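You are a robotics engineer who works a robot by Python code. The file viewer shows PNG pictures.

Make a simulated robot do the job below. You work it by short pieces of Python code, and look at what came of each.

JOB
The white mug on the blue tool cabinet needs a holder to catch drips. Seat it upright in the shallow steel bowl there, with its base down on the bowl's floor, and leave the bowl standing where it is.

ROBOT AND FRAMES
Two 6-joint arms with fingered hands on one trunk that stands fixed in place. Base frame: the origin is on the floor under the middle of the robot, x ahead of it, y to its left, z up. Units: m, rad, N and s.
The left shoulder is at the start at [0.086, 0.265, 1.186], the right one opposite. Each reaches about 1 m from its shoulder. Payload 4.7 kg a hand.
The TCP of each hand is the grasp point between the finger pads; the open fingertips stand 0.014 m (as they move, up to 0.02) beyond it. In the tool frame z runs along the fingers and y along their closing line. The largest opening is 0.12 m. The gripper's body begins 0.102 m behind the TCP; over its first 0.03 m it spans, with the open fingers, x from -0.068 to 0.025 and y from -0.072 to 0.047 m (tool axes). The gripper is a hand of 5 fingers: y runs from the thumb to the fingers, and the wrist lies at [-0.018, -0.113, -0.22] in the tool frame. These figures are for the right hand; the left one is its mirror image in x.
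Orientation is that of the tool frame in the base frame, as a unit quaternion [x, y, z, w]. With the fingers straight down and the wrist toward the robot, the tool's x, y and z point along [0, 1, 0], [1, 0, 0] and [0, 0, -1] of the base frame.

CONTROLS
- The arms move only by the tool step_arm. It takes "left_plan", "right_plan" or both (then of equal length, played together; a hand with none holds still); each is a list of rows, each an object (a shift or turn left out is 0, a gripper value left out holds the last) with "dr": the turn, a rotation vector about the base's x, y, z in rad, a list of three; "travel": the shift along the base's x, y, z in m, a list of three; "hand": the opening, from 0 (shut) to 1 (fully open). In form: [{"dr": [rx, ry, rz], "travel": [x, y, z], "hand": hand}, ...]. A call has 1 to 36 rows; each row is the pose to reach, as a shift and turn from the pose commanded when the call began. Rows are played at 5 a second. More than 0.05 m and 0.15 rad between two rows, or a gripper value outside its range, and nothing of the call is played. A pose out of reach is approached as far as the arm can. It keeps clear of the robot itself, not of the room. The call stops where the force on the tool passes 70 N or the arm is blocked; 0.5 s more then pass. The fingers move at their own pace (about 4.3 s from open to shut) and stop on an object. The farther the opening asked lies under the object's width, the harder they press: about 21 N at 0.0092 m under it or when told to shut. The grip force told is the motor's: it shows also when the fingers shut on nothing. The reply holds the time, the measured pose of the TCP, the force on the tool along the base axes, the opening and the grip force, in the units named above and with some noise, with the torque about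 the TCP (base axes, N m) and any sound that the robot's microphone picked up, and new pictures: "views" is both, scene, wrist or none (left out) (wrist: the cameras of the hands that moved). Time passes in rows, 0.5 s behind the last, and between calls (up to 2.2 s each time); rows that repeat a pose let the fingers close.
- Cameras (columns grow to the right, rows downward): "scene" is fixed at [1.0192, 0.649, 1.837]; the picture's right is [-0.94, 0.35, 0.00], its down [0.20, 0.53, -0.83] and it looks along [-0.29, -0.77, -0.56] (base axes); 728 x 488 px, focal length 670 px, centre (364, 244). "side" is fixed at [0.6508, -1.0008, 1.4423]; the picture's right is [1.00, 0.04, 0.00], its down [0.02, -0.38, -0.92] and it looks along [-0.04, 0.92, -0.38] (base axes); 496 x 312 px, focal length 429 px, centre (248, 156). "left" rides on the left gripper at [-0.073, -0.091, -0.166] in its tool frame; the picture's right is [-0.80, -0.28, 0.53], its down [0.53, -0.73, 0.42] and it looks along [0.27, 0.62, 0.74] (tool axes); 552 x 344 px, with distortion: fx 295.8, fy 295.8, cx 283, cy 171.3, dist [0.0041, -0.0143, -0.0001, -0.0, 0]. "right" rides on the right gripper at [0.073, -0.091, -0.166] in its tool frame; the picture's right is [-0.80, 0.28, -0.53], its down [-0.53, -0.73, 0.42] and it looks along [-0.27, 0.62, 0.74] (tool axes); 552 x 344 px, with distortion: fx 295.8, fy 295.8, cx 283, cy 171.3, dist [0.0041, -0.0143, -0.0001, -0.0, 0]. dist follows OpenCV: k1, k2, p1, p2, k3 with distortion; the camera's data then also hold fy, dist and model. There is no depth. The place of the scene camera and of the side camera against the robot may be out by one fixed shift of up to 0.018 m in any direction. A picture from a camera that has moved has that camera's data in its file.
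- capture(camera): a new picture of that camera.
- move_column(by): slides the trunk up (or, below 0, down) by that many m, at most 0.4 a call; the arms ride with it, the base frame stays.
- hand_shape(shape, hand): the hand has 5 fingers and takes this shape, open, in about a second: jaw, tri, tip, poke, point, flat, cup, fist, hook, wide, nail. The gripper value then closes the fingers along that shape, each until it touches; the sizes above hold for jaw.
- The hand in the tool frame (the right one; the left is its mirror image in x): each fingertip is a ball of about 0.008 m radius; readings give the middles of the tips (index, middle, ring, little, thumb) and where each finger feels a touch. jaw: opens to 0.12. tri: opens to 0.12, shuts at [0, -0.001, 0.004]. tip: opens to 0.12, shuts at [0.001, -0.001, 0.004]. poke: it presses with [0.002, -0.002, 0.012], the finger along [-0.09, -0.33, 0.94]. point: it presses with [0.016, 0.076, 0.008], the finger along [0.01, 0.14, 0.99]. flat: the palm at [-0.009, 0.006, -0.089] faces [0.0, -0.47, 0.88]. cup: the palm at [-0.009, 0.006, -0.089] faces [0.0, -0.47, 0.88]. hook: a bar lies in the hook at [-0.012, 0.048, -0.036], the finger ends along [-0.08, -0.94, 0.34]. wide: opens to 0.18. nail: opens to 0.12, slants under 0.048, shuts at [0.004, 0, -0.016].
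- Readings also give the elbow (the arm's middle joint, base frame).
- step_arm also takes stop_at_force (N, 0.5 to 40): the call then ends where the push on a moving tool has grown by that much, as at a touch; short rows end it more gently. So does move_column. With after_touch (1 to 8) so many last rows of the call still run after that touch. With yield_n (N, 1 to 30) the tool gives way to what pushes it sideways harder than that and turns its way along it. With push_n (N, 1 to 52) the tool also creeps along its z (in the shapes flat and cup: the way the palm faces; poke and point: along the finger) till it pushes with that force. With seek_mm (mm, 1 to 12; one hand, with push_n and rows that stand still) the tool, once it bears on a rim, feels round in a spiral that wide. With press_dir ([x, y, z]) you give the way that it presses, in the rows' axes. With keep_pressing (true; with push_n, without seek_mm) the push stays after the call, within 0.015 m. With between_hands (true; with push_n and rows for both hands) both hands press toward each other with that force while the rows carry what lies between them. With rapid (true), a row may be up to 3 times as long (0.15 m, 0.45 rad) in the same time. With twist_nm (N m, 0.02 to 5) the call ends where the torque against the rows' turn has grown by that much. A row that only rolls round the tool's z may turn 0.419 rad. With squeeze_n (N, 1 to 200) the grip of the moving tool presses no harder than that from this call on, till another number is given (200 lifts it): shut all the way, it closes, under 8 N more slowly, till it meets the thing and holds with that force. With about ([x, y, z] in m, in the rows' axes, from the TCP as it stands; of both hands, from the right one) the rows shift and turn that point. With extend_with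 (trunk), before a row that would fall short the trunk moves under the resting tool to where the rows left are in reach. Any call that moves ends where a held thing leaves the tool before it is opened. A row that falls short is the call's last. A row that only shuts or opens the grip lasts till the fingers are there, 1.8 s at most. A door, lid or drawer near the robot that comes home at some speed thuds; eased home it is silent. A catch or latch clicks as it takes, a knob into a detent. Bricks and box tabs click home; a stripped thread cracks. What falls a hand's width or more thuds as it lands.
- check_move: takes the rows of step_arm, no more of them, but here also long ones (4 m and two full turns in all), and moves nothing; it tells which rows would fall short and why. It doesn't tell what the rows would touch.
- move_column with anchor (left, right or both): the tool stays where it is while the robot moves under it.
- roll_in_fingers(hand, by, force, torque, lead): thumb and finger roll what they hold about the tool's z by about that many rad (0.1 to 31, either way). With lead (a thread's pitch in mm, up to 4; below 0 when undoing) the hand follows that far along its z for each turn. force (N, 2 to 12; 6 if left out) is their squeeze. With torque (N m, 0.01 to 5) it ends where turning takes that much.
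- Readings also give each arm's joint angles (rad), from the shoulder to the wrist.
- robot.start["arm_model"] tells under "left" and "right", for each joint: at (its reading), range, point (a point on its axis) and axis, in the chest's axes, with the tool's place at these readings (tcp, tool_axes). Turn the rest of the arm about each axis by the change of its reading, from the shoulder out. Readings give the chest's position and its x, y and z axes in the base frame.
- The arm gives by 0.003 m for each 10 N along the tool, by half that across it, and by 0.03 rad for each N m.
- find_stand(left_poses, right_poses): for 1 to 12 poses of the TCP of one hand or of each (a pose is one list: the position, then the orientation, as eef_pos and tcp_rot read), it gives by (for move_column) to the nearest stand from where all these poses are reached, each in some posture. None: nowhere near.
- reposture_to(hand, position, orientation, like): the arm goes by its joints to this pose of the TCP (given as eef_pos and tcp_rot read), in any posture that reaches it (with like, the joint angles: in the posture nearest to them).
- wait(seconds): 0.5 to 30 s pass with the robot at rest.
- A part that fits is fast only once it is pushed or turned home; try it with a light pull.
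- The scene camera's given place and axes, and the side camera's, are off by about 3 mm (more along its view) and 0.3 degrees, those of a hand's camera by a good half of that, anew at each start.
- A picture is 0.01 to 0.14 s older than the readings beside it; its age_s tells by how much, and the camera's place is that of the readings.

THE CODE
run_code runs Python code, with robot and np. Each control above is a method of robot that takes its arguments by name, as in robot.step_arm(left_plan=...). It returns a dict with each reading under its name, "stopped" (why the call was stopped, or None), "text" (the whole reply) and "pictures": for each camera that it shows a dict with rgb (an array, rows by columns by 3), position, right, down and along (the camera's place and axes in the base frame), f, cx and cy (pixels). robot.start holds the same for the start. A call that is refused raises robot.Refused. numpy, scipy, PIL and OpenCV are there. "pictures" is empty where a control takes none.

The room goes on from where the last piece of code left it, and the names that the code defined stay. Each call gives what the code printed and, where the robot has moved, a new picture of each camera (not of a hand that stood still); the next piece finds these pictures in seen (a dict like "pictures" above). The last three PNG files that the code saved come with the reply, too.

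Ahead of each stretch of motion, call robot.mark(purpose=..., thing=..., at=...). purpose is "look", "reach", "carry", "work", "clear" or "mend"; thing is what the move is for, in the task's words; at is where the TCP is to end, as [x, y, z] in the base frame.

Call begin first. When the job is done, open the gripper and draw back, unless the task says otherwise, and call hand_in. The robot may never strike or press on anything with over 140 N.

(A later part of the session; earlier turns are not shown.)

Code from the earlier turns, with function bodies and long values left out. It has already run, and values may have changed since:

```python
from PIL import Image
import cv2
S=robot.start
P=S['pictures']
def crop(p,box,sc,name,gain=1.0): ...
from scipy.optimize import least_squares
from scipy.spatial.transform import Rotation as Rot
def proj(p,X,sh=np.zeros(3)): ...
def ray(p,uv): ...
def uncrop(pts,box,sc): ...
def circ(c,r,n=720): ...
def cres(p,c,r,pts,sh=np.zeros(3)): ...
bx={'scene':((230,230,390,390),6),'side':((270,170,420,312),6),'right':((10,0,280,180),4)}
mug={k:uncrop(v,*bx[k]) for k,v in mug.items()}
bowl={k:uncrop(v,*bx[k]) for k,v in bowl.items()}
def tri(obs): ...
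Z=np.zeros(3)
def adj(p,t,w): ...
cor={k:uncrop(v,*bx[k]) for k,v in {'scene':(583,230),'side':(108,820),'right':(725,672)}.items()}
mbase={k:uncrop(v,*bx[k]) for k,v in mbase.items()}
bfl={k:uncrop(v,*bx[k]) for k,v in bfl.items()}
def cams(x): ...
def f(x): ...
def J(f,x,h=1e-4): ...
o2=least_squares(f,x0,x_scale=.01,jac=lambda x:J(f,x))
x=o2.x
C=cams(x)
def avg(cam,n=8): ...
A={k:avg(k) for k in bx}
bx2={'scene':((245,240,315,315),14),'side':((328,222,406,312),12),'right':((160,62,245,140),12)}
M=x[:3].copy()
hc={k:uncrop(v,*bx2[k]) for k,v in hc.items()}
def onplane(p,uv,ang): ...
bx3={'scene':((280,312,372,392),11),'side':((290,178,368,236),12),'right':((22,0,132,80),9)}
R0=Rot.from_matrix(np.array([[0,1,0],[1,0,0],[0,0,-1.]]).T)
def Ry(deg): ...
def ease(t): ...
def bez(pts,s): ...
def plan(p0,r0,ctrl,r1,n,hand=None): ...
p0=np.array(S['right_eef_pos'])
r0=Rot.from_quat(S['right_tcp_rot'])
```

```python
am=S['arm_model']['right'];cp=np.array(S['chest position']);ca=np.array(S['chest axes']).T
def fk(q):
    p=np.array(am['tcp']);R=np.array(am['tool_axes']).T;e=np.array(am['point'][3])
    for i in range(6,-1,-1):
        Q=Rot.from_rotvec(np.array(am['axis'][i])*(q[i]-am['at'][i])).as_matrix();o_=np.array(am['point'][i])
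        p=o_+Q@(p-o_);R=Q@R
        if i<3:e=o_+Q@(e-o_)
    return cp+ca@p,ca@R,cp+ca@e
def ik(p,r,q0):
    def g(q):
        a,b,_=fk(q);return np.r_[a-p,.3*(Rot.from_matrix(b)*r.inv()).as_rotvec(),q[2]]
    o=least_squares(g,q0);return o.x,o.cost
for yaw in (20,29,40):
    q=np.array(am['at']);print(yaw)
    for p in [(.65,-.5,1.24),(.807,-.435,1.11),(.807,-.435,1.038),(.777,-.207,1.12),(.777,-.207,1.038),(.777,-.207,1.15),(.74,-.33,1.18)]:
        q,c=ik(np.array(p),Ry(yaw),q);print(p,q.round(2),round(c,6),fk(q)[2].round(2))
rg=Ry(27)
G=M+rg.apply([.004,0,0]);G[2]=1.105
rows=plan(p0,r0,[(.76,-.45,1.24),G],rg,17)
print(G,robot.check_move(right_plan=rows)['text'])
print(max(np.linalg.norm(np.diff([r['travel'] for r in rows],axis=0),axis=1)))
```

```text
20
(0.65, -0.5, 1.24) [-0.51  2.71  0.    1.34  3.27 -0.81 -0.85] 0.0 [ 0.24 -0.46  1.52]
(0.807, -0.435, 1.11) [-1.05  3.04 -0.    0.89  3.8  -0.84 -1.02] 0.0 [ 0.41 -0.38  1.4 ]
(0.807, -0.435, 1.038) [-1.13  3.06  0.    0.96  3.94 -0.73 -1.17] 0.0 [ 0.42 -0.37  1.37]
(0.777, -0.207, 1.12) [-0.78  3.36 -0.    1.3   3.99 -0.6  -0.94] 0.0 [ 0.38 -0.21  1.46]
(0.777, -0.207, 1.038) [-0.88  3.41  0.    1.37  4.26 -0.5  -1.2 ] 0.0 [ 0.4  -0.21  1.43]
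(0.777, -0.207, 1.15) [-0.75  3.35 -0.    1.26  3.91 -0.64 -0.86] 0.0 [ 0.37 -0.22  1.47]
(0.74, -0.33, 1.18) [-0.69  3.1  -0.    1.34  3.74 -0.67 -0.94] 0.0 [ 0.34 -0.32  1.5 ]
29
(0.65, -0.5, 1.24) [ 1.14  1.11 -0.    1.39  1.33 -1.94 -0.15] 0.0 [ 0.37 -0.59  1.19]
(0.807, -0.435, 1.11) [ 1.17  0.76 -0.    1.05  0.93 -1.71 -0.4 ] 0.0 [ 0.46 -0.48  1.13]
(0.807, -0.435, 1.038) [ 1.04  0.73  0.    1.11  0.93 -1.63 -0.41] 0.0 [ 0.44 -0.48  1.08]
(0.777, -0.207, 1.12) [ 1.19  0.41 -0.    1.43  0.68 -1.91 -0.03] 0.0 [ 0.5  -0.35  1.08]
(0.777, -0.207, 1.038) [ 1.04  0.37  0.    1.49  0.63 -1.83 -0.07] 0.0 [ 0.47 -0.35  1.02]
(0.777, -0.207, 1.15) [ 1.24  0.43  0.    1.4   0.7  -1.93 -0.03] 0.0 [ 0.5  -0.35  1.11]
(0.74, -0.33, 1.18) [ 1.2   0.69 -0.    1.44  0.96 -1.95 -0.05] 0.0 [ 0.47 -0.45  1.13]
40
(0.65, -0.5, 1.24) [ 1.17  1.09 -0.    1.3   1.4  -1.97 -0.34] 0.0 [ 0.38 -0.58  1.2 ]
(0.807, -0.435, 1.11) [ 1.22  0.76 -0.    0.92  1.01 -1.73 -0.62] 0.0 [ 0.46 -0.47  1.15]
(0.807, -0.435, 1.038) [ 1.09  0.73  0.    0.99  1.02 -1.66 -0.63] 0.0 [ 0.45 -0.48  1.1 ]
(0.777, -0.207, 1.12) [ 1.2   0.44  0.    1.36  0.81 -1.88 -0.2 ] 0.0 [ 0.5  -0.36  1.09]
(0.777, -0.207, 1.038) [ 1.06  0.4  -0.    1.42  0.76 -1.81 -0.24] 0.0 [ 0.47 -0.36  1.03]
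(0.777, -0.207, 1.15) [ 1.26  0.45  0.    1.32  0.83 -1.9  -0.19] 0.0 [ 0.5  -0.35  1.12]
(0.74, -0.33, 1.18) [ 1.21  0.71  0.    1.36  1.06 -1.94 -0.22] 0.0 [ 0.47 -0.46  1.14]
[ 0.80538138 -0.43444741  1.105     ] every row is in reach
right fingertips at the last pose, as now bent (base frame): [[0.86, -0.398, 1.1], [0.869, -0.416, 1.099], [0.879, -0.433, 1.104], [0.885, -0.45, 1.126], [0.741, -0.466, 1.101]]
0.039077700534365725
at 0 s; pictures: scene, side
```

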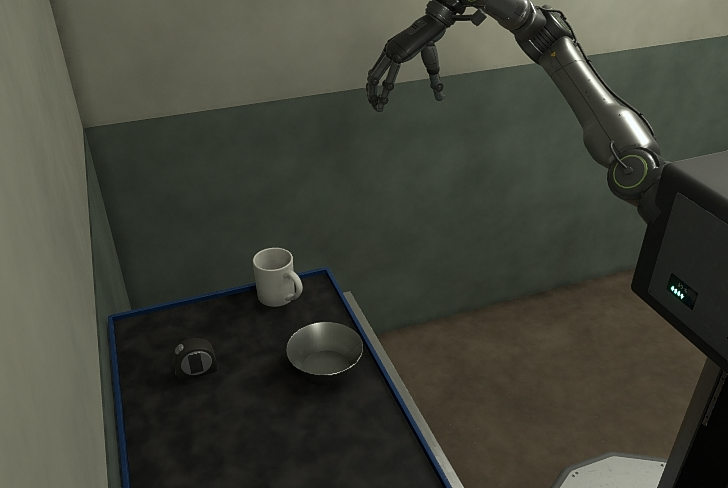

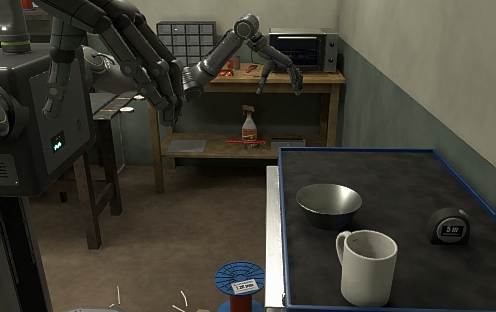

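```python
q=np.array(am['at'])
for r in rows:
    q,c=ik(p0+r['travel'],Rot.from_rotvec(r['dr'])*r0,q);print((p0+r['travel']).round(3),q.round(2),round(c,7))
```

```text
[ 0.48  -0.547  1.299] [ 0.41  2.13 -0.    1.76  2.03 -1.23  0.29] 0.0
[ 0.496 -0.541  1.295] [ 0.27  2.23  0.    1.73  2.14 -1.1   0.21] 0.0
[ 0.52  -0.533  1.29 ] [ 0.11  2.34 -0.    1.69  2.29 -0.95  0.1 ] 0.0
[ 0.55  -0.523  1.282] [-0.04  2.46 -0.    1.64  2.48 -0.83 -0.05] 0.0
[ 0.583 -0.511  1.272] [-0.19  2.56  0.    1.57  2.7  -0.75 -0.22] 0.0
[ 0.618 -0.499  1.26 ] [-0.33  2.66  0.    1.5   2.93 -0.71 -0.41] 0.0
[ 0.652 -0.487  1.245] [-0.46  2.74  0.    1.41  3.14 -0.71 -0.58] 0.0
[ 0.685 -0.476  1.23 ] [-0.57  2.81  0.    1.32  3.32 -0.73 -0.72] 0.0
[ 0.714 -0.466  1.212] [-0.68  2.87  0.    1.23  3.46 -0.76 -0.83] 0.0
[ 0.739 -0.457  1.194] [-0.77  2.91  0.    1.14  3.57 -0.8  -0.91] 0.0
[ 0.76  -0.45   1.176] [-0.86  2.95 -0.    1.06  3.65 -0.83 -0.97] 0.0
[ 0.776 -0.445  1.158] [-0.93  2.98  0.    0.98  3.71 -0.86 -1.02] 0.0
[ 0.788 -0.44   1.141] [-0.99  3.    0.    0.93  3.76 -0.89 -1.06] 0.0
[ 0.796 -0.438  1.127] [-1.04  3.01 -0.    0.88  3.8  -0.91 -1.09] 0.0
[ 0.802 -0.436  1.115] [-1.07  3.02 -0.    0.85  3.83 -0.92 -1.12] 0.0
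[ 0.804 -0.435  1.108] [-1.09  3.03 -0.    0.83  3.84 -0.93 -1.14] 0.0
[ 0.805 -0.434  1.105] [-1.1   3.03 -0.    0.82  3.85 -0.93 -1.14] 0.0
at 0 s; pictures: none, as the robot has not moved
```

```python
def back(rows):
    q=np.array([1.17,.76,0,1.05,.93,-1.71,-.4]);out=[]
    for r in rows[::-1]+[{'travel':[0,0,0],'dr':[0,0,0]}]:
        q,c=ik(p0+r['travel'],Rot.from_rotvec(r['dr'])*r0,q);out.append(((p0+r['travel']).round(3),q.round(2),round(c,7),fk(q)[2].round(2)))
    for l in out[::-1]:print(*l)
back(rows)
print(fk(np.array(am['at']))[0],p0)
```

```text
[ 0.474 -0.549  1.3  ] [ 0.8   1.77 -0.    1.79  1.74 -1.67  0.43] 0.0 [ 0.14 -0.67  1.31]
[ 0.48  -0.547  1.299] [ 0.85  1.72 -0.    1.78  1.7  -1.73  0.44] 0.0 [ 0.16 -0.67  1.29]
[ 0.496 -0.541  1.295] [ 0.93  1.61  0.    1.77  1.62 -1.82  0.44] 0.0 [ 0.19 -0.67  1.27]
[ 0.52  -0.533  1.29 ] [ 1.    1.49  0.    1.75  1.53 -1.9   0.43] 0.0 [ 0.24 -0.66  1.25]
[ 0.55  -0.523  1.282] [ 1.05  1.37 -0.    1.71  1.43 -1.96  0.39] 0.0 [ 0.28 -0.64  1.23]
[ 0.583 -0.511  1.272] [ 1.09  1.26 -0.    1.66  1.33 -1.99  0.33] 0.0 [ 0.32 -0.62  1.21]
[ 0.618 -0.499  1.26 ] [ 1.12  1.16 -0.    1.6   1.23 -2.    0.26] 0.0 [ 0.35 -0.6   1.2 ]
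[ 0.652 -0.487  1.245] [ 1.14  1.08  0.    1.53  1.14 -1.99  0.18] 0.0 [ 0.38 -0.58  1.19]
[ 0.685 -0.476  1.23 ] [ 1.16  1.    0.    1.46  1.07 -1.96  0.09] 0.0 [ 0.4  -0.56  1.18]
[ 0.714 -0.466  1.212] [ 1.17  0.94  0.    1.39  1.01 -1.93  0.01] 0.0 [ 0.42 -0.54  1.17]
[ 0.739 -0.457  1.194] [ 1.18  0.89  0.    1.32  0.97 -1.88 -0.07] 0.0 [ 0.43 -0.52  1.16]
[ 0.76  -0.45   1.176] [ 1.18  0.85 -0.    1.25  0.94 -1.84 -0.14] 0.0 [ 0.44 -0.51  1.15]
[ 0.776 -0.445  1.158] [ 1.18  0.82  0.    1.2   0.92 -1.8  -0.2 ] 0.0 [ 0.45 -0.5   1.15]
[ 0.788 -0.44   1.141] [ 1.17  0.79 -0.    1.16  0.91 -1.77 -0.25] 0.0 [ 0.45 -0.49  1.14]
[ 0.796 -0.438  1.127] [ 1.16  0.78 -0.    1.12  0.91 -1.74 -0.3 ] 0.0 [ 0.45 -0.49  1.14]
[ 0.802 -0.436  1.115] [ 1.16  0.76 -0.    1.1   0.91 -1.73 -0.33] 0.0 [ 0.45 -0.48  1.13]
[ 0.804 -0.435  1.108] [ 1.15  0.76  0.    1.09  0.91 -1.71 -0.35] 0.0 [ 0.45 -0.48  1.13]
[ 0.805 -0.434  1.105] [ 1.15  0.76 -0.    1.09  0.91 -1.71 -0.35] 0.0 [ 0.45 -0.48  1.13]
[ 0.46960623 -0.54923693  1.30059768] [ 0.4744 -0.5488  1.2999]
at 0 s; pictures: none, as the robot has not moved
```

```python
rows=plan(p0,r0,[(.68,-.53,1.18),G],rg,18)
back(rows)
print(robot.check_move(right_plan=rows)['text'])
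w=rows[-1]['dr']
print(robot.check_move(right_plan=rows+[{'travel':(np.array(p)-p0).tolist(),'dr':w} for p in [(.807,-.435,1.038),(.807,-.435,1.12),(.777,-.207,1.12),(.777,-.207,1.038),(.777,-.207,1.13)]])['text'])
```

```text
[ 0.474 -0.549  1.3  ] [ 0.8   1.77  0.    1.79  1.74 -1.67  0.43] 0.0 [ 0.14 -0.67  1.31]
[ 0.478 -0.548  1.298] [ 0.82  1.74  0.    1.78  1.72 -1.69  0.43] 0.0 [ 0.15 -0.67  1.3 ]
[ 0.488 -0.547  1.292] [ 0.85  1.69 -0.    1.78  1.68 -1.73  0.43] 0.0 [ 0.17 -0.67  1.28]
[ 0.504 -0.546  1.282] [ 0.88  1.61  0.    1.77  1.62 -1.77  0.41] 0.0 [ 0.19 -0.67  1.27]
[ 0.525 -0.543  1.27 ] [ 0.91  1.53 -0.    1.75  1.55 -1.81  0.38] 0.0 [ 0.22 -0.67  1.25]
[ 0.549 -0.539  1.256] [ 0.93  1.44 -0.    1.72  1.48 -1.83  0.34] 0.0 [ 0.25 -0.66  1.23]
[ 0.576 -0.534  1.241] [ 0.95  1.36 -0.    1.68  1.41 -1.85  0.29] 0.0 [ 0.28 -0.65  1.21]
[ 0.604 -0.527  1.224] [ 0.97  1.27  0.    1.64  1.34 -1.86  0.23] 0.0 [ 0.3  -0.63  1.19]
[ 0.632 -0.52   1.208] [ 0.99  1.19 -0.    1.59  1.27 -1.86  0.16] 0.0 [ 0.33 -0.62  1.17]
[ 0.66  -0.511  1.191] [ 1.    1.11  0.    1.53  1.2  -1.86  0.08] 0.0 [ 0.35 -0.6   1.16]
[ 0.687 -0.501  1.175] [ 1.02  1.04 -0.    1.47  1.14 -1.84  0.01] 0.0 [ 0.37 -0.58  1.14]
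[ 0.712 -0.49   1.16 ] [ 1.04  0.98 -0.    1.4   1.08 -1.83 -0.06] 0.0 [ 0.39 -0.56  1.14]
[ 0.735 -0.479  1.147] [ 1.07  0.92 -0.    1.34  1.04 -1.81 -0.13] 0.0 [ 0.41 -0.54  1.13]
[ 0.755 -0.468  1.135] [ 1.09  0.87 -0.    1.27  1.   -1.78 -0.19] 0.0 [ 0.42 -0.53  1.13]
[ 0.772 -0.457  1.125] [ 1.11  0.83 -0.    1.21  0.97 -1.76 -0.25] 0.0 [ 0.43 -0.51  1.13]
[ 0.786 -0.448  1.116] [ 1.12  0.8  -0.    1.16  0.94 -1.74 -0.29] 0.0 [ 0.44 -0.5   1.13]
[ 0.797 -0.441  1.11 ] [ 1.14  0.78  0.    1.12  0.93 -1.72 -0.33] 0.0 [ 0.45 -0.49  1.13]
[ 0.803 -0.436  1.106] [ 1.15  0.76 -0.    1.1   0.92 -1.71 -0.35] 0.0 [ 0.45 -0.48  1.13]
[ 0.805 -0.434  1.105] [ 1.15  0.76 -0.    1.09  0.91 -1.71 -0.35] 0.0 [ 0.45 -0.48  1.13]
every row is in reach
right fingertips at the last pose, as now bent (base frame): [[0.86, -0.398, 1.1], [0.869, -0.416, 1.099], [0.879, -0.433, 1.104], [0.885, -0.45, 1.126], [0.741, -0.466, 1.101]]
every row is in reach
right fingertips at the last pose, as now bent (base frame): [[0.832, -0.171, 1.125], [0.841, -0.188, 1.124], [0.851, -0.206, 1.129], [0.857, -0.223, 1.151], [0.713, -0.239, 1.126]]
at 0 s; pictures: scene, side
```

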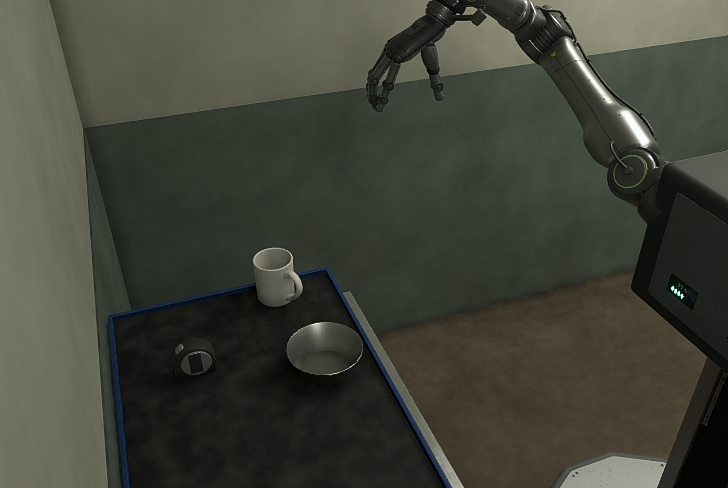

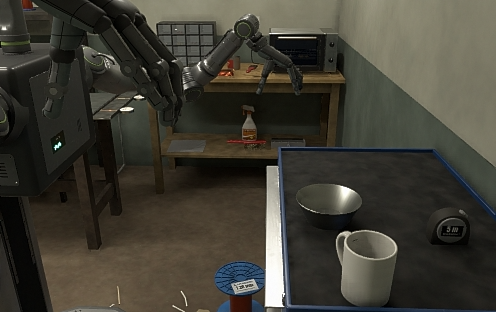

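```python
robot.mark(purpose='reach',thing='white mug',at=G.tolist())
r=robot.step_arm(right_plan=rows,views='none');print(r['text'])
cmd=G.copy()
```

```text
t: 4.7
left_eef_pos: [0.6862, 0.4952, 1.0616]
left_tcp_rot: [0.707, 0.707, 0.0, 0.0]
left_ft_force: [-0.5, 0.1, 0.7]
left_torque: [-0.01, -0.01, -0.02]
left_grip_width: 0.1196
left_finger_force: 0.1
left_shape: jaw
left_fingertips: [[-0.0071, 0.0678, 0.0047], [0.0129, 0.0681, 0.0054], [0.0328, 0.0693, 0.0001], [0.0509, 0.0676, -0.0218], [-0.0003, -0.0684, 0.0028]]
left_joint angles: [0.773, 0.991, 0.0, 1.7, 0.944, -1.747, 0.312]
left_elbow: [0.3379, 0.5863, 1.0594]
right_eef_pos: [0.8031, -0.4364, 1.1041]
right_tcp_rot: [0.524, 0.852, -0.001, 0.002]
right_ft_force: [0.0, -0.2, 0.6]
right_torque: [0.02, 0.02, 0.02]
right_grip_width: 0.1197
right_finger_force: 0.0
right_shape: jaw
right_fingertips: [[0.0072, 0.0677, 0.0039], [-0.013, 0.0682, 0.0052], [-0.0322, 0.0695, 0.0001], [-0.0508, 0.0667, -0.0217], [-0.0002, -0.0701, 0.0027]]
right_joint angles: [1.129, 0.773, 0.0, 1.14, 0.934, -1.721, -0.326]
right_elbow: [0.447, -0.4873, 1.1236]
right joints allow a turn about the tool's z of: [1.222, -0.698]
trunk travel left (down, up): [-0.657, 0.283]
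chest position: [0.0062, 0.0003, 1.179]
chest axes: [[1.0, 0.0, -0.005], [0.0, 1.0, -0.0003], [0.005, 0.0003, 1.0]]
at 5 s; pictures: scene, right, side
```

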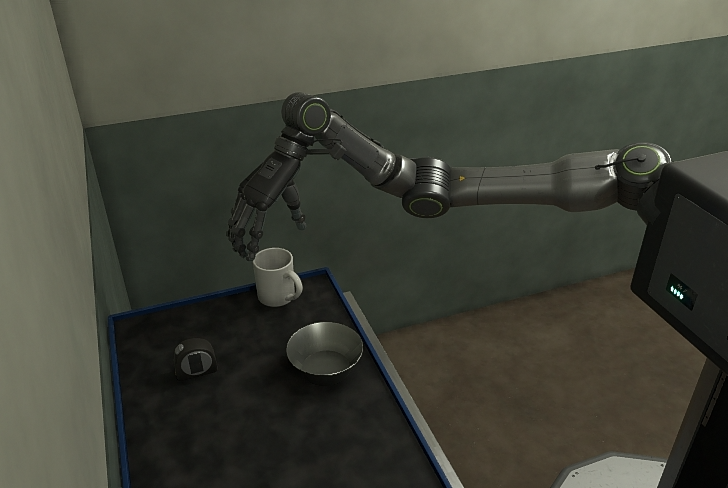

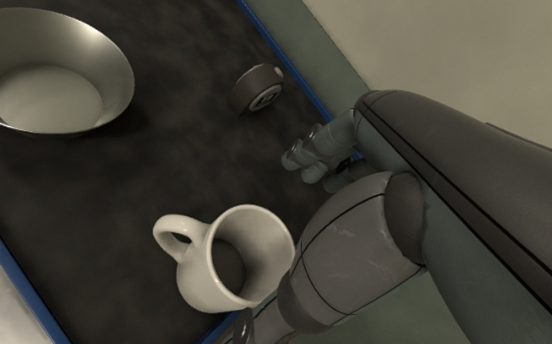

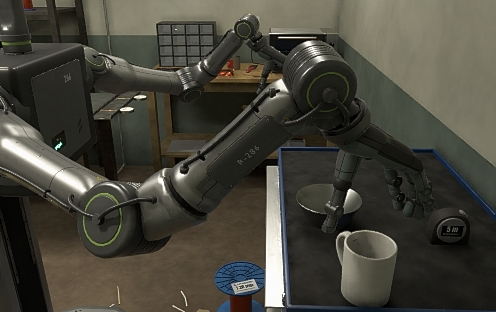

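```python
H1=avg('right',6)
print({a:H1[a] for a in ('position','right','down','along')})
bm=((140,190,310,325),6);bb=((0,0,150,150),7)
crop(H1,*bm,'a.png',1.3);crop(H1,*bb,'b.png',1.6)
def over(p,b,name,circs):
    box,sc=b;im=np.array(Image.open(name)).copy()
    for c,r_ in circs:
        q=(proj(p,circ(c,r_,90))-box[:2]+.5)*sc-.5
        for u in q: cv2.circle(im,tuple(u.round().astype(int).tolist()),1,(255,0,0),-1)
    Image.fromarray(im).save(name)
cs=[(x[:3],x[3]),(x[4:7],x[7]),([x[0],x[1],x[32]],x[33]),([x[4],x[5],x[34]],x[35])]
over(H1,bm,'a.png',cs);over(H1,bb,'b.png',cs)
```

```text
{'position': array([ 0.6879, -0.4134,  1.2706]), 'right': array([ 0.6102, -0.5908,  0.5278]), 'down': array([-0.4135, -0.8058, -0.424 ]), 'along': array([ 0.6758,  0.0405, -0.736 ])}
at 5 s; pictures: a.png, b.png
```

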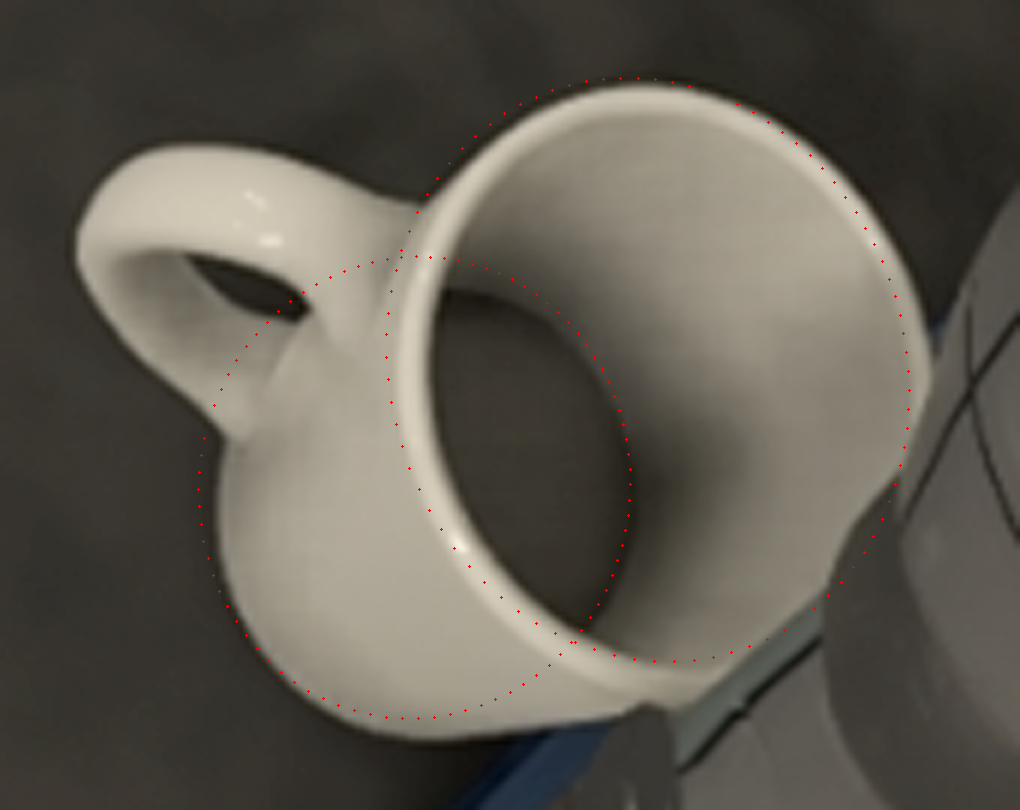

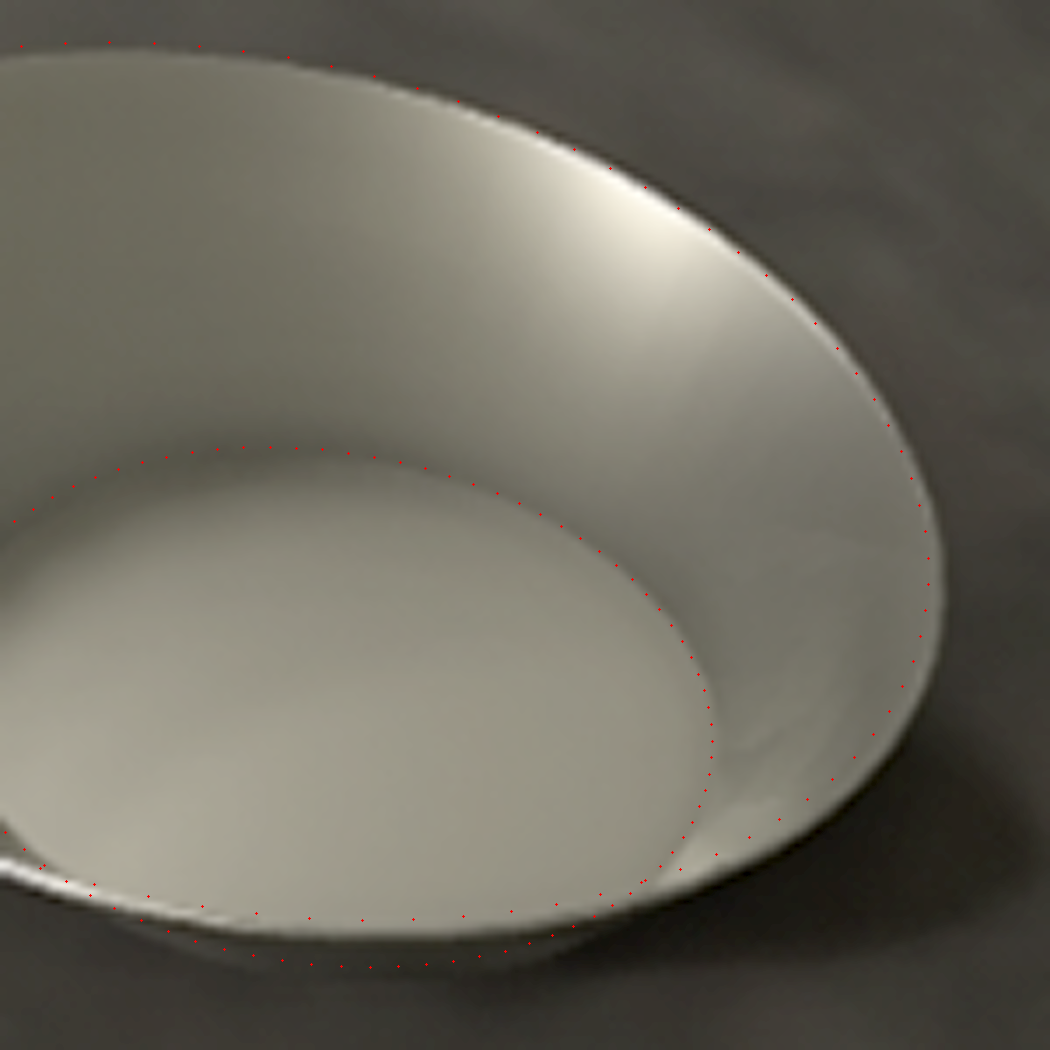

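```python
mug['h1']=uncrop([(413,380),(428,265),(480,178),(560,117),(645,99),(740,121),(830,187),(892,280),(918,370),(430,480),(470,560),(540,635),(620,679),(680,686)],*bm)
mbase['h1']=uncrop([(218,540),(235,610),(285,682),(350,724),(430,741)],*bm)
bowl['h1']=uncrop([(20,59),(140,53),(300,68),(450,105),(600,166),(740,253),(860,370),(925,490),(940,590),(915,710),(830,810),(700,880),(550,920),(380,933),(200,918),(30,873)],*bb)
bfl['h1']=uncrop([(500,495),(600,553),(680,635),(715,720),(705,810),(670,865),(10,828),(50,862),(300,447),(130,465)],*bb)
def Rc(p):return np.c_[p['right'],p['down'],p['along']]
def hadj(p,x):return adj(p,Rc(p)@x[23:26],Rc(p)@x[26:29])
def cams(x):
    c={k:adj(P[k],x[11+6*i:14+6*i]+x[8:11],x[14+6*i:17+6*i]) for i,k in enumerate(['scene','side'])}
    c['right']=adj(hadj(P['right'],x),Z,x[36:39]);c['h1']=adj(hadj(H1,x),Z,x[39:42]);return c
def f(x):
    r=[];C=cams(x)
    for k in C:
        r+=list(cres(C[k],x[:3],x[3],mug[k]))+list(cres(C[k],x[4:7],x[7],bowl[k]))
        if k in cor:r+=list(proj(C[k],x[29:32])[0]-cor[k])
        r+=list(cres(C[k],[x[0],x[1],x[32]],x[33],mbase[k]))
        if k in bfl: r+=list(cres(C[k],[x[4],x[5],x[34]],x[35],bfl[k])/2)
    sig=np.r_[[.01]*3,[.003]*3,[.004]*3,[.003]*3,[.004]*3,[.0015]*3,[.0025]*3]
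    return np.r_[np.array(r)/.5,x[8:29]/sig,x[36:42]/.002]
o3=least_squares(f,np.r_[o2.x,np.zeros(6)],x_scale=.01,jac=lambda x:J(f,x))
x=o3.x;sd=np.sqrt(np.diag(np.linalg.inv(o3.jac.T@o3.jac)))
np.set_printoptions(suppress=True)
print(x.round(4),sd.round(4),np.abs(o3.fun).max(),o3.fun.std())
C=cams(x);M=x[:3].copy();B=x[4:7].copy()
# check fingertip projections in fixed cameras
pt=np.array(r['right_eef_pos']);rt=Rot.from_quat(r['right_tcp_rot']);tips=pt+rt.apply(r['right_fingertips'])
for k,b,n in [('scene',((220,190,320,280),9),'a.png'),('side',((310,170,450,250),7),'b.png')]:
    crop(seen[k],*b,n,1.6);im=np.array(Image.open(n)).copy()
    for u in (proj(C[k],tips)-b[0][:2]+.5)*b[1]-.5: cv2.circle(im,tuple(u.round().astype(int).tolist()),3,(255,0,0),-1)
    Image.fromarray(im).save(n)
```

```text
[ 0.8094 -0.442   1.058   0.0381  0.7775 -0.209   1.0133  0.0675 -0.0005
 -0.0067 -0.0064  0.0013 -0.0024  0.0006 -0.0027 -0.0022  0.0006 -0.0013
  0.0018 -0.0011 -0.0015  0.0019  0.0038  0.0008 -0.0011  0.0009  0.0002
  0.0043  0.001   0.6847 -0.4855  0.9719  0.9665  0.0378  0.9649  0.0437
 -0.0005 -0.0015 -0.0031 -0.0009 -0.0007  0.0015] [0.0015 0.0015 0.0017 0.0002 0.0015 0.0015 0.0017 0.0002 0.0031 0.0032
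 0.0034 0.0027 0.0027 0.0027 0.0025 0.003  0.0023 0.0026 0.0027 0.0026
 0.0024 0.0032 0.0025 0.0014 0.0014 0.0014 0.0019 0.0018 0.0019 0.0016
 0.0017 0.002  0.0019 0.0004 0.0019 0.0003 0.0015 0.0014 0.0015 0.0016
 0.0017 0.0016] 1.796744302997795 0.6049838628209424
at 5 s; pictures: a.png, b.png
```

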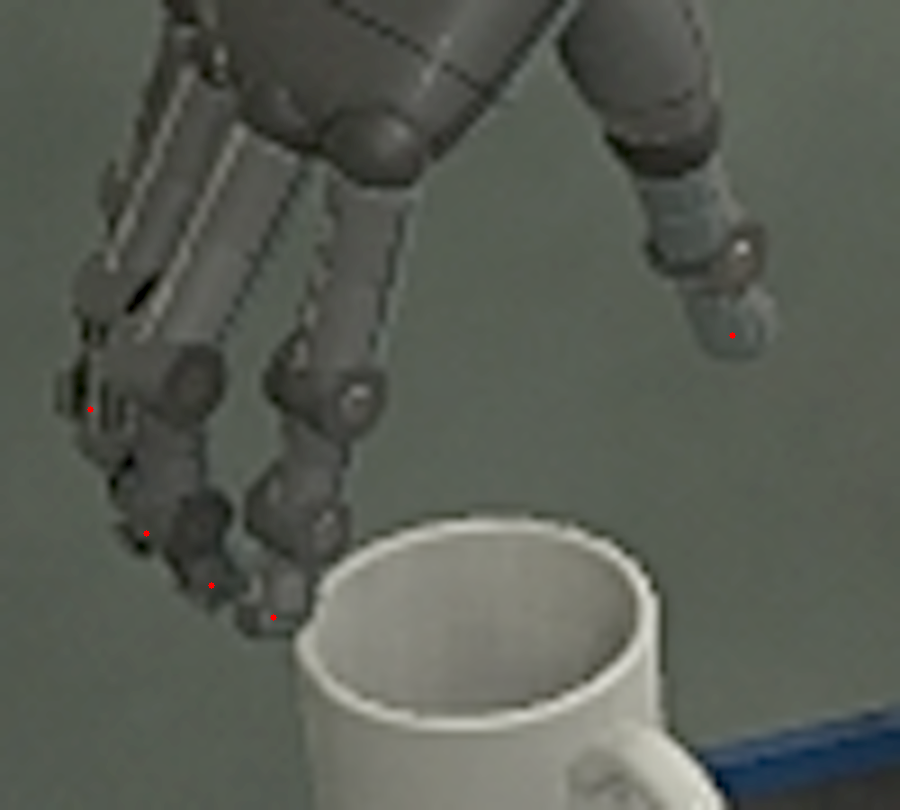

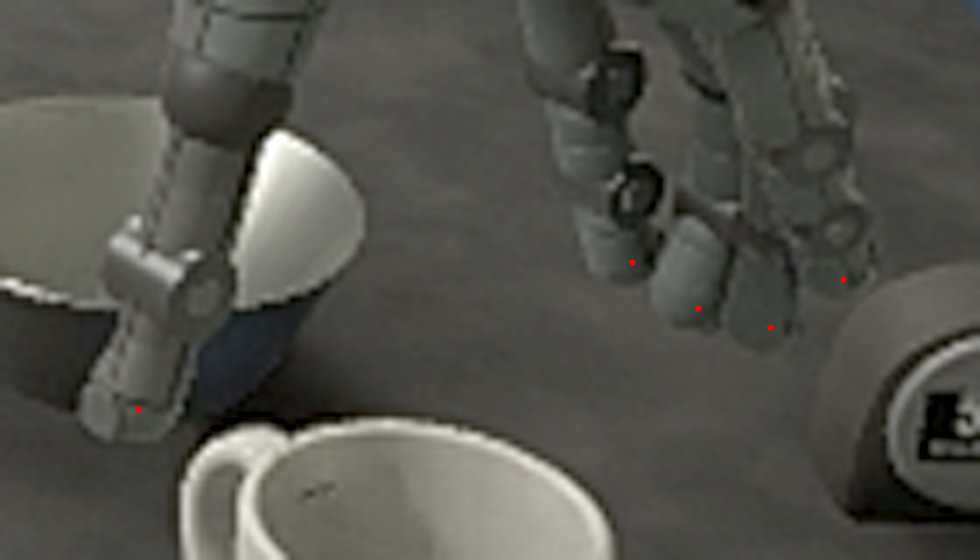

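```python
def show(r):
    print('stopped',r['stopped']);print('\n'.join(l for l in r['text'].split('\n') if not l.startswith('left')))
G2=M+rg.apply([.004,0,0]);G2[2]=1.039
d=G2-pt;print(d)
rows=plan(Z,rg,[(d[0],d[1],d[2]*.4),d],rg,7)
for i,q in enumerate(rows):q['hand']=1-.14*(i+1)/7
rows+=[dict(rows[-1],hand=.55) for i in range(2)]
robot.mark(purpose='reach',thing='white mug',at=G2.tolist())
r=robot.step_arm(right_plan=rows,views='none');show(r)
```

```text
[ 0.00445606 -0.00207467 -0.0651    ]
stopped None
t: 8.3
right_eef_pos: [0.8063, -0.4383, 1.0388]
right_tcp_rot: [0.525, 0.851, 0.001, 0.001]
right_ft_force: [-0.1, 0.4, -0.1]
right_mean force: [-0.09, -0.02, -0.19]
right_torque: [0.02, 0.01, -0.03]
right_grip_width: 0.0704
right_finger_force: 10.8
right_shape: jaw
right_fingertips: [[0.0072, 0.0445, 0.0048], [-0.0128, 0.0458, 0.0054], [-0.032, 0.0381, -0.0001], [-0.0511, 0.0409, -0.0141], [0.0003, -0.0438, 0.0039]]
right_touch: [[0.0052, 0.039, 0.0032], [-0.0131, 0.0388, 0.004], -, -, [0.0014, -0.0374, 0.0022]]
right_joint angles: [1.021, 0.747, 0.0, 1.171, 0.929, -1.639, -0.346]
right_elbow: [0.4339, -0.4927, 1.0793]
right joints allow a turn about the tool's z of: [1.571, -0.698]
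trunk travel left (down, up): [-0.657, 0.283]
chest position: [0.0064, 0.0002, 1.179]
chest axes: [[1.0, 0.0, -0.0052], [0.0, 1.0, -0.0003], [0.0052, 0.0003, 1.0]]
at 8 s; pictures: scene, right, side
```

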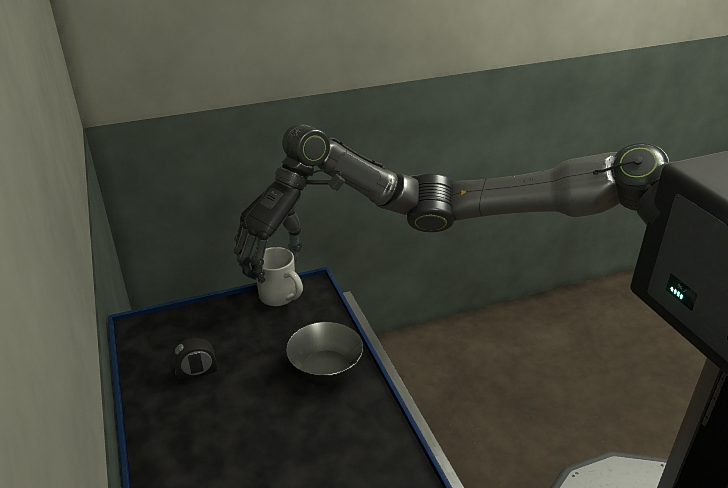

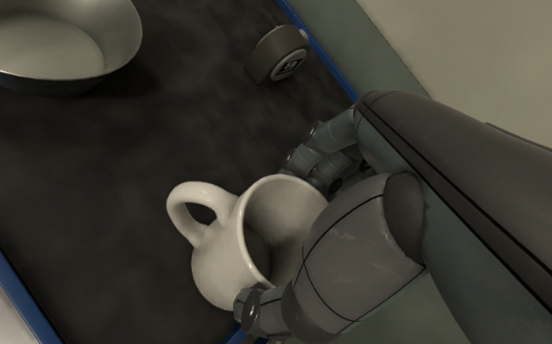

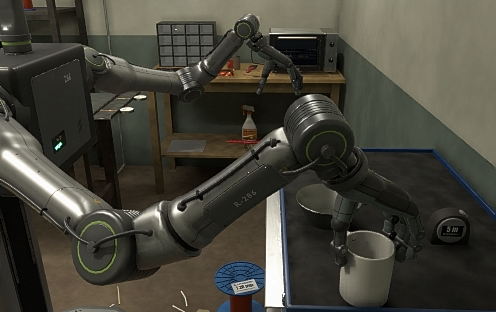

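```python
rG=r
H2=avg('right',4);S2=avg('scene',4);D2=avg('side',4)
cs=[(x[:3],x[3]),(x[4:7],x[7]),([x[0],x[1],x[32]],x[33]),([x[4],x[5],x[34]],x[35])]
bm2=((150,155,345,335),5)
crop(H2,*bm2,'a.png',1.3);over(hadj(H2,x),bm2,'a.png',cs)
b_=((228,230,318,320),10);crop(S2,*b_,'b.png',1.3);over(C['scene'],b_,'b.png',cs)
b_=((322,212,432,312),9);crop(D2,*b_,'c.png',1.3);over(C['side'],b_,'c.png',cs)
```

```text
at 8 s; pictures: a.png, b.png, c.png
```

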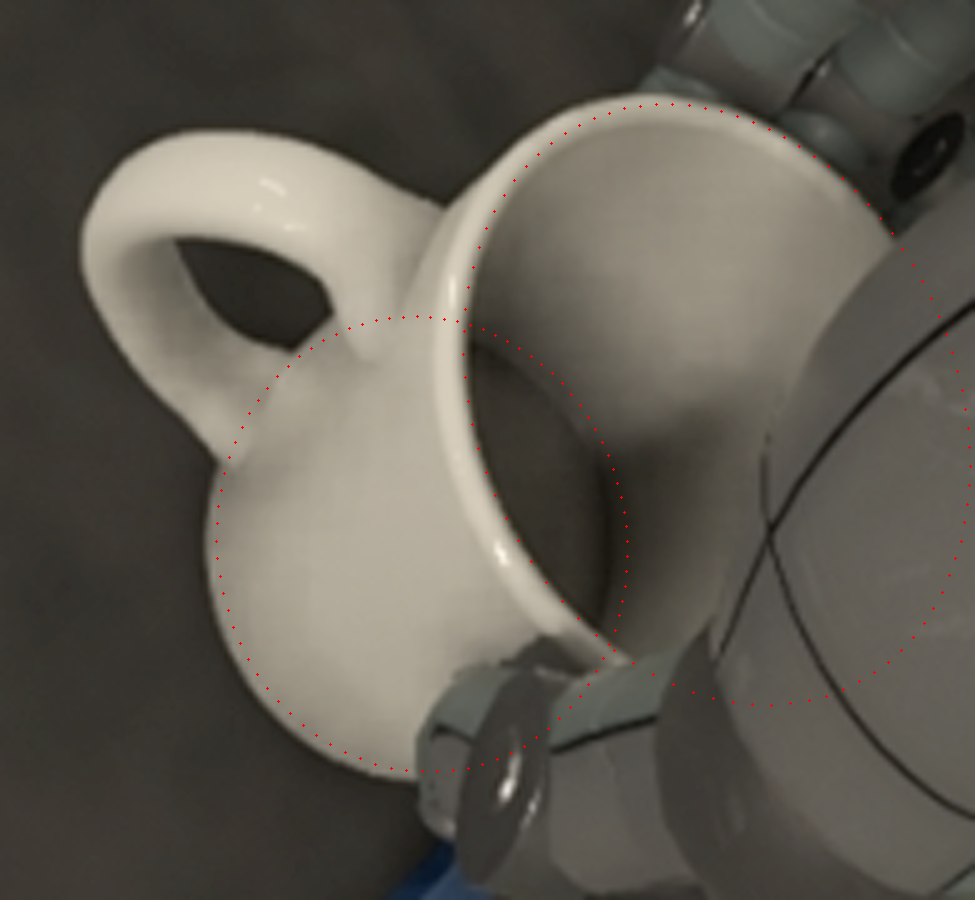

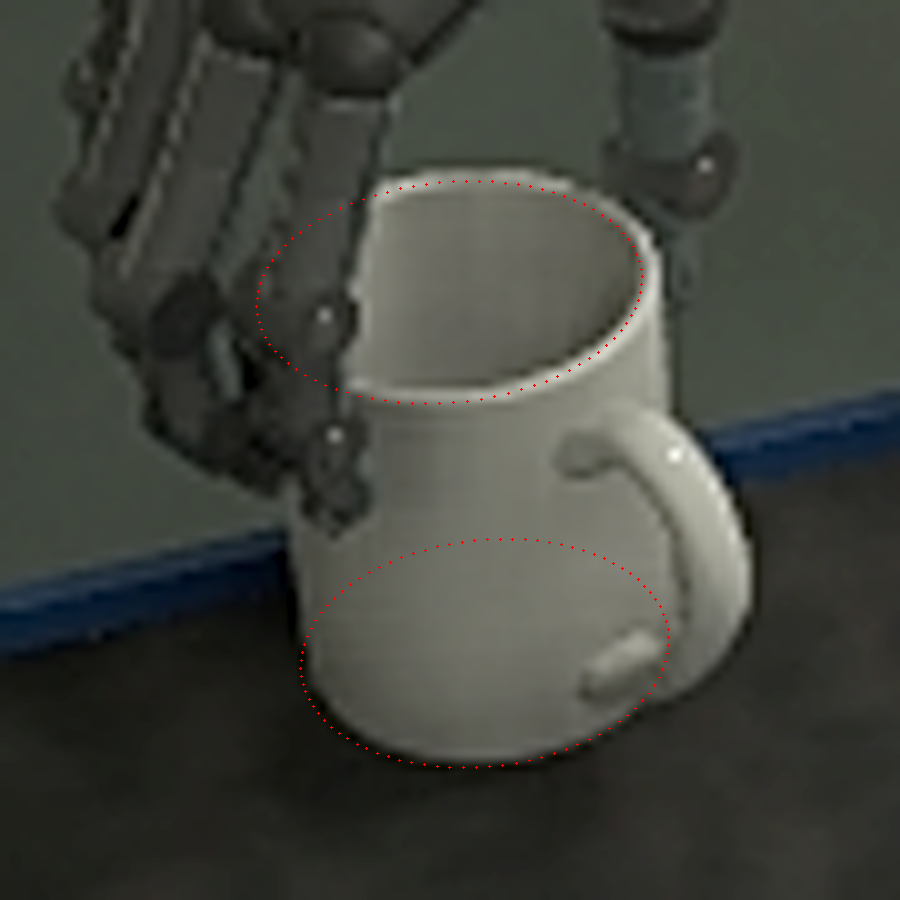

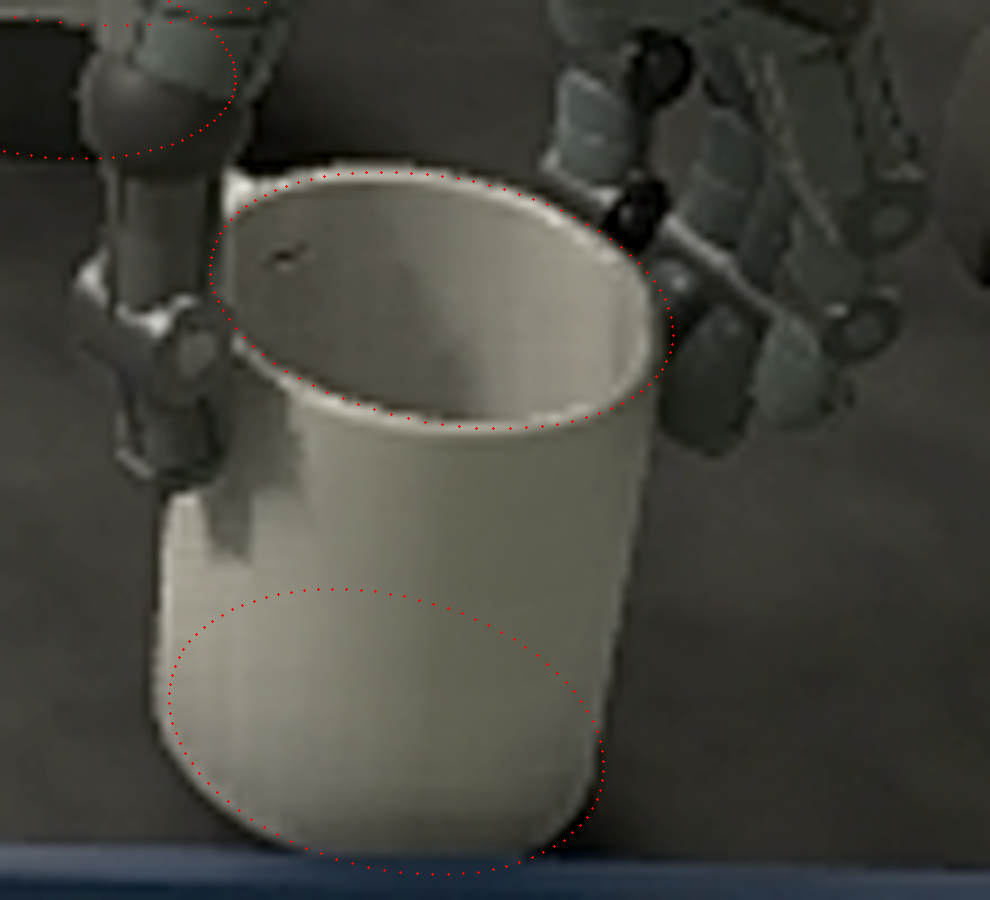

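```python
d=np.array([-.026,.228,.072])
rows=[{'hand':.48}]+plan(Z,rg,[(0,0,.09),(-.008,.06,.095),d],rg,16,hand=.48)
robot.mark(purpose='carry',thing='white mug',at=(np.array(rG['right_eef_pos'])+d).tolist())
r=robot.step_arm(right_plan=rows,views='none');show(r)
rH=r
H3=avg('right',4);S3=avg('scene',4);D3=avg('side',4)
b3={'h':((110,130,350,344),4.5),'scene':((275,260,375,390),8),'side':((285,130,385,235),9)}
for p,k,n in [(H3,'h','a'),(S3,'scene','b'),(D3,'side','c')]:crop(p,*b3[k],n+'.png',1.4)
```

```text
stopped None
t: 12.2
right_eef_pos: [0.7811, -0.2089, 1.1107]
right_tcp_rot: [0.522, 0.853, 0.003, 0.002]
right_ft_force: [0.1, 0.6, -3.1]
right_torque: [0.02, -0.01, 0.0]
right_grip_width: 0.0673
right_finger_force: 21.0
right_shape: jaw
right_fingertips: [[0.0081, 0.0415, 0.0053], [-0.0137, 0.045, 0.0052], [-0.0336, 0.0381, 0.0002], [-0.051, 0.0404, -0.0141], [0.0003, -0.0438, 0.0039]]
right_touch: [[0.0048, 0.0369, 0.0057], [-0.0134, 0.0389, 0.0041], [-0.0298, 0.0324, 0.0004], -, [-0.0005, -0.0384, 0.0034]]
right_joint angles: [1.164, 0.414, 0.0, 1.466, 0.665, -1.904, -0.005]
right_elbow: [0.4932, -0.3488, 1.0742]
right joints allow a turn about the tool's z of: [0.349, -1.047]
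trunk travel left (down, up): [-0.657, 0.283]
chest position: [0.0066, 0.0009, 1.1791]
chest axes: [[1.0, 0.0, -0.0054], [0.0, 1.0, -0.0011], [0.0054, 0.0011, 1.0]]
at 12 s; pictures: scene, right, side, a.png, b.png, c.png
```

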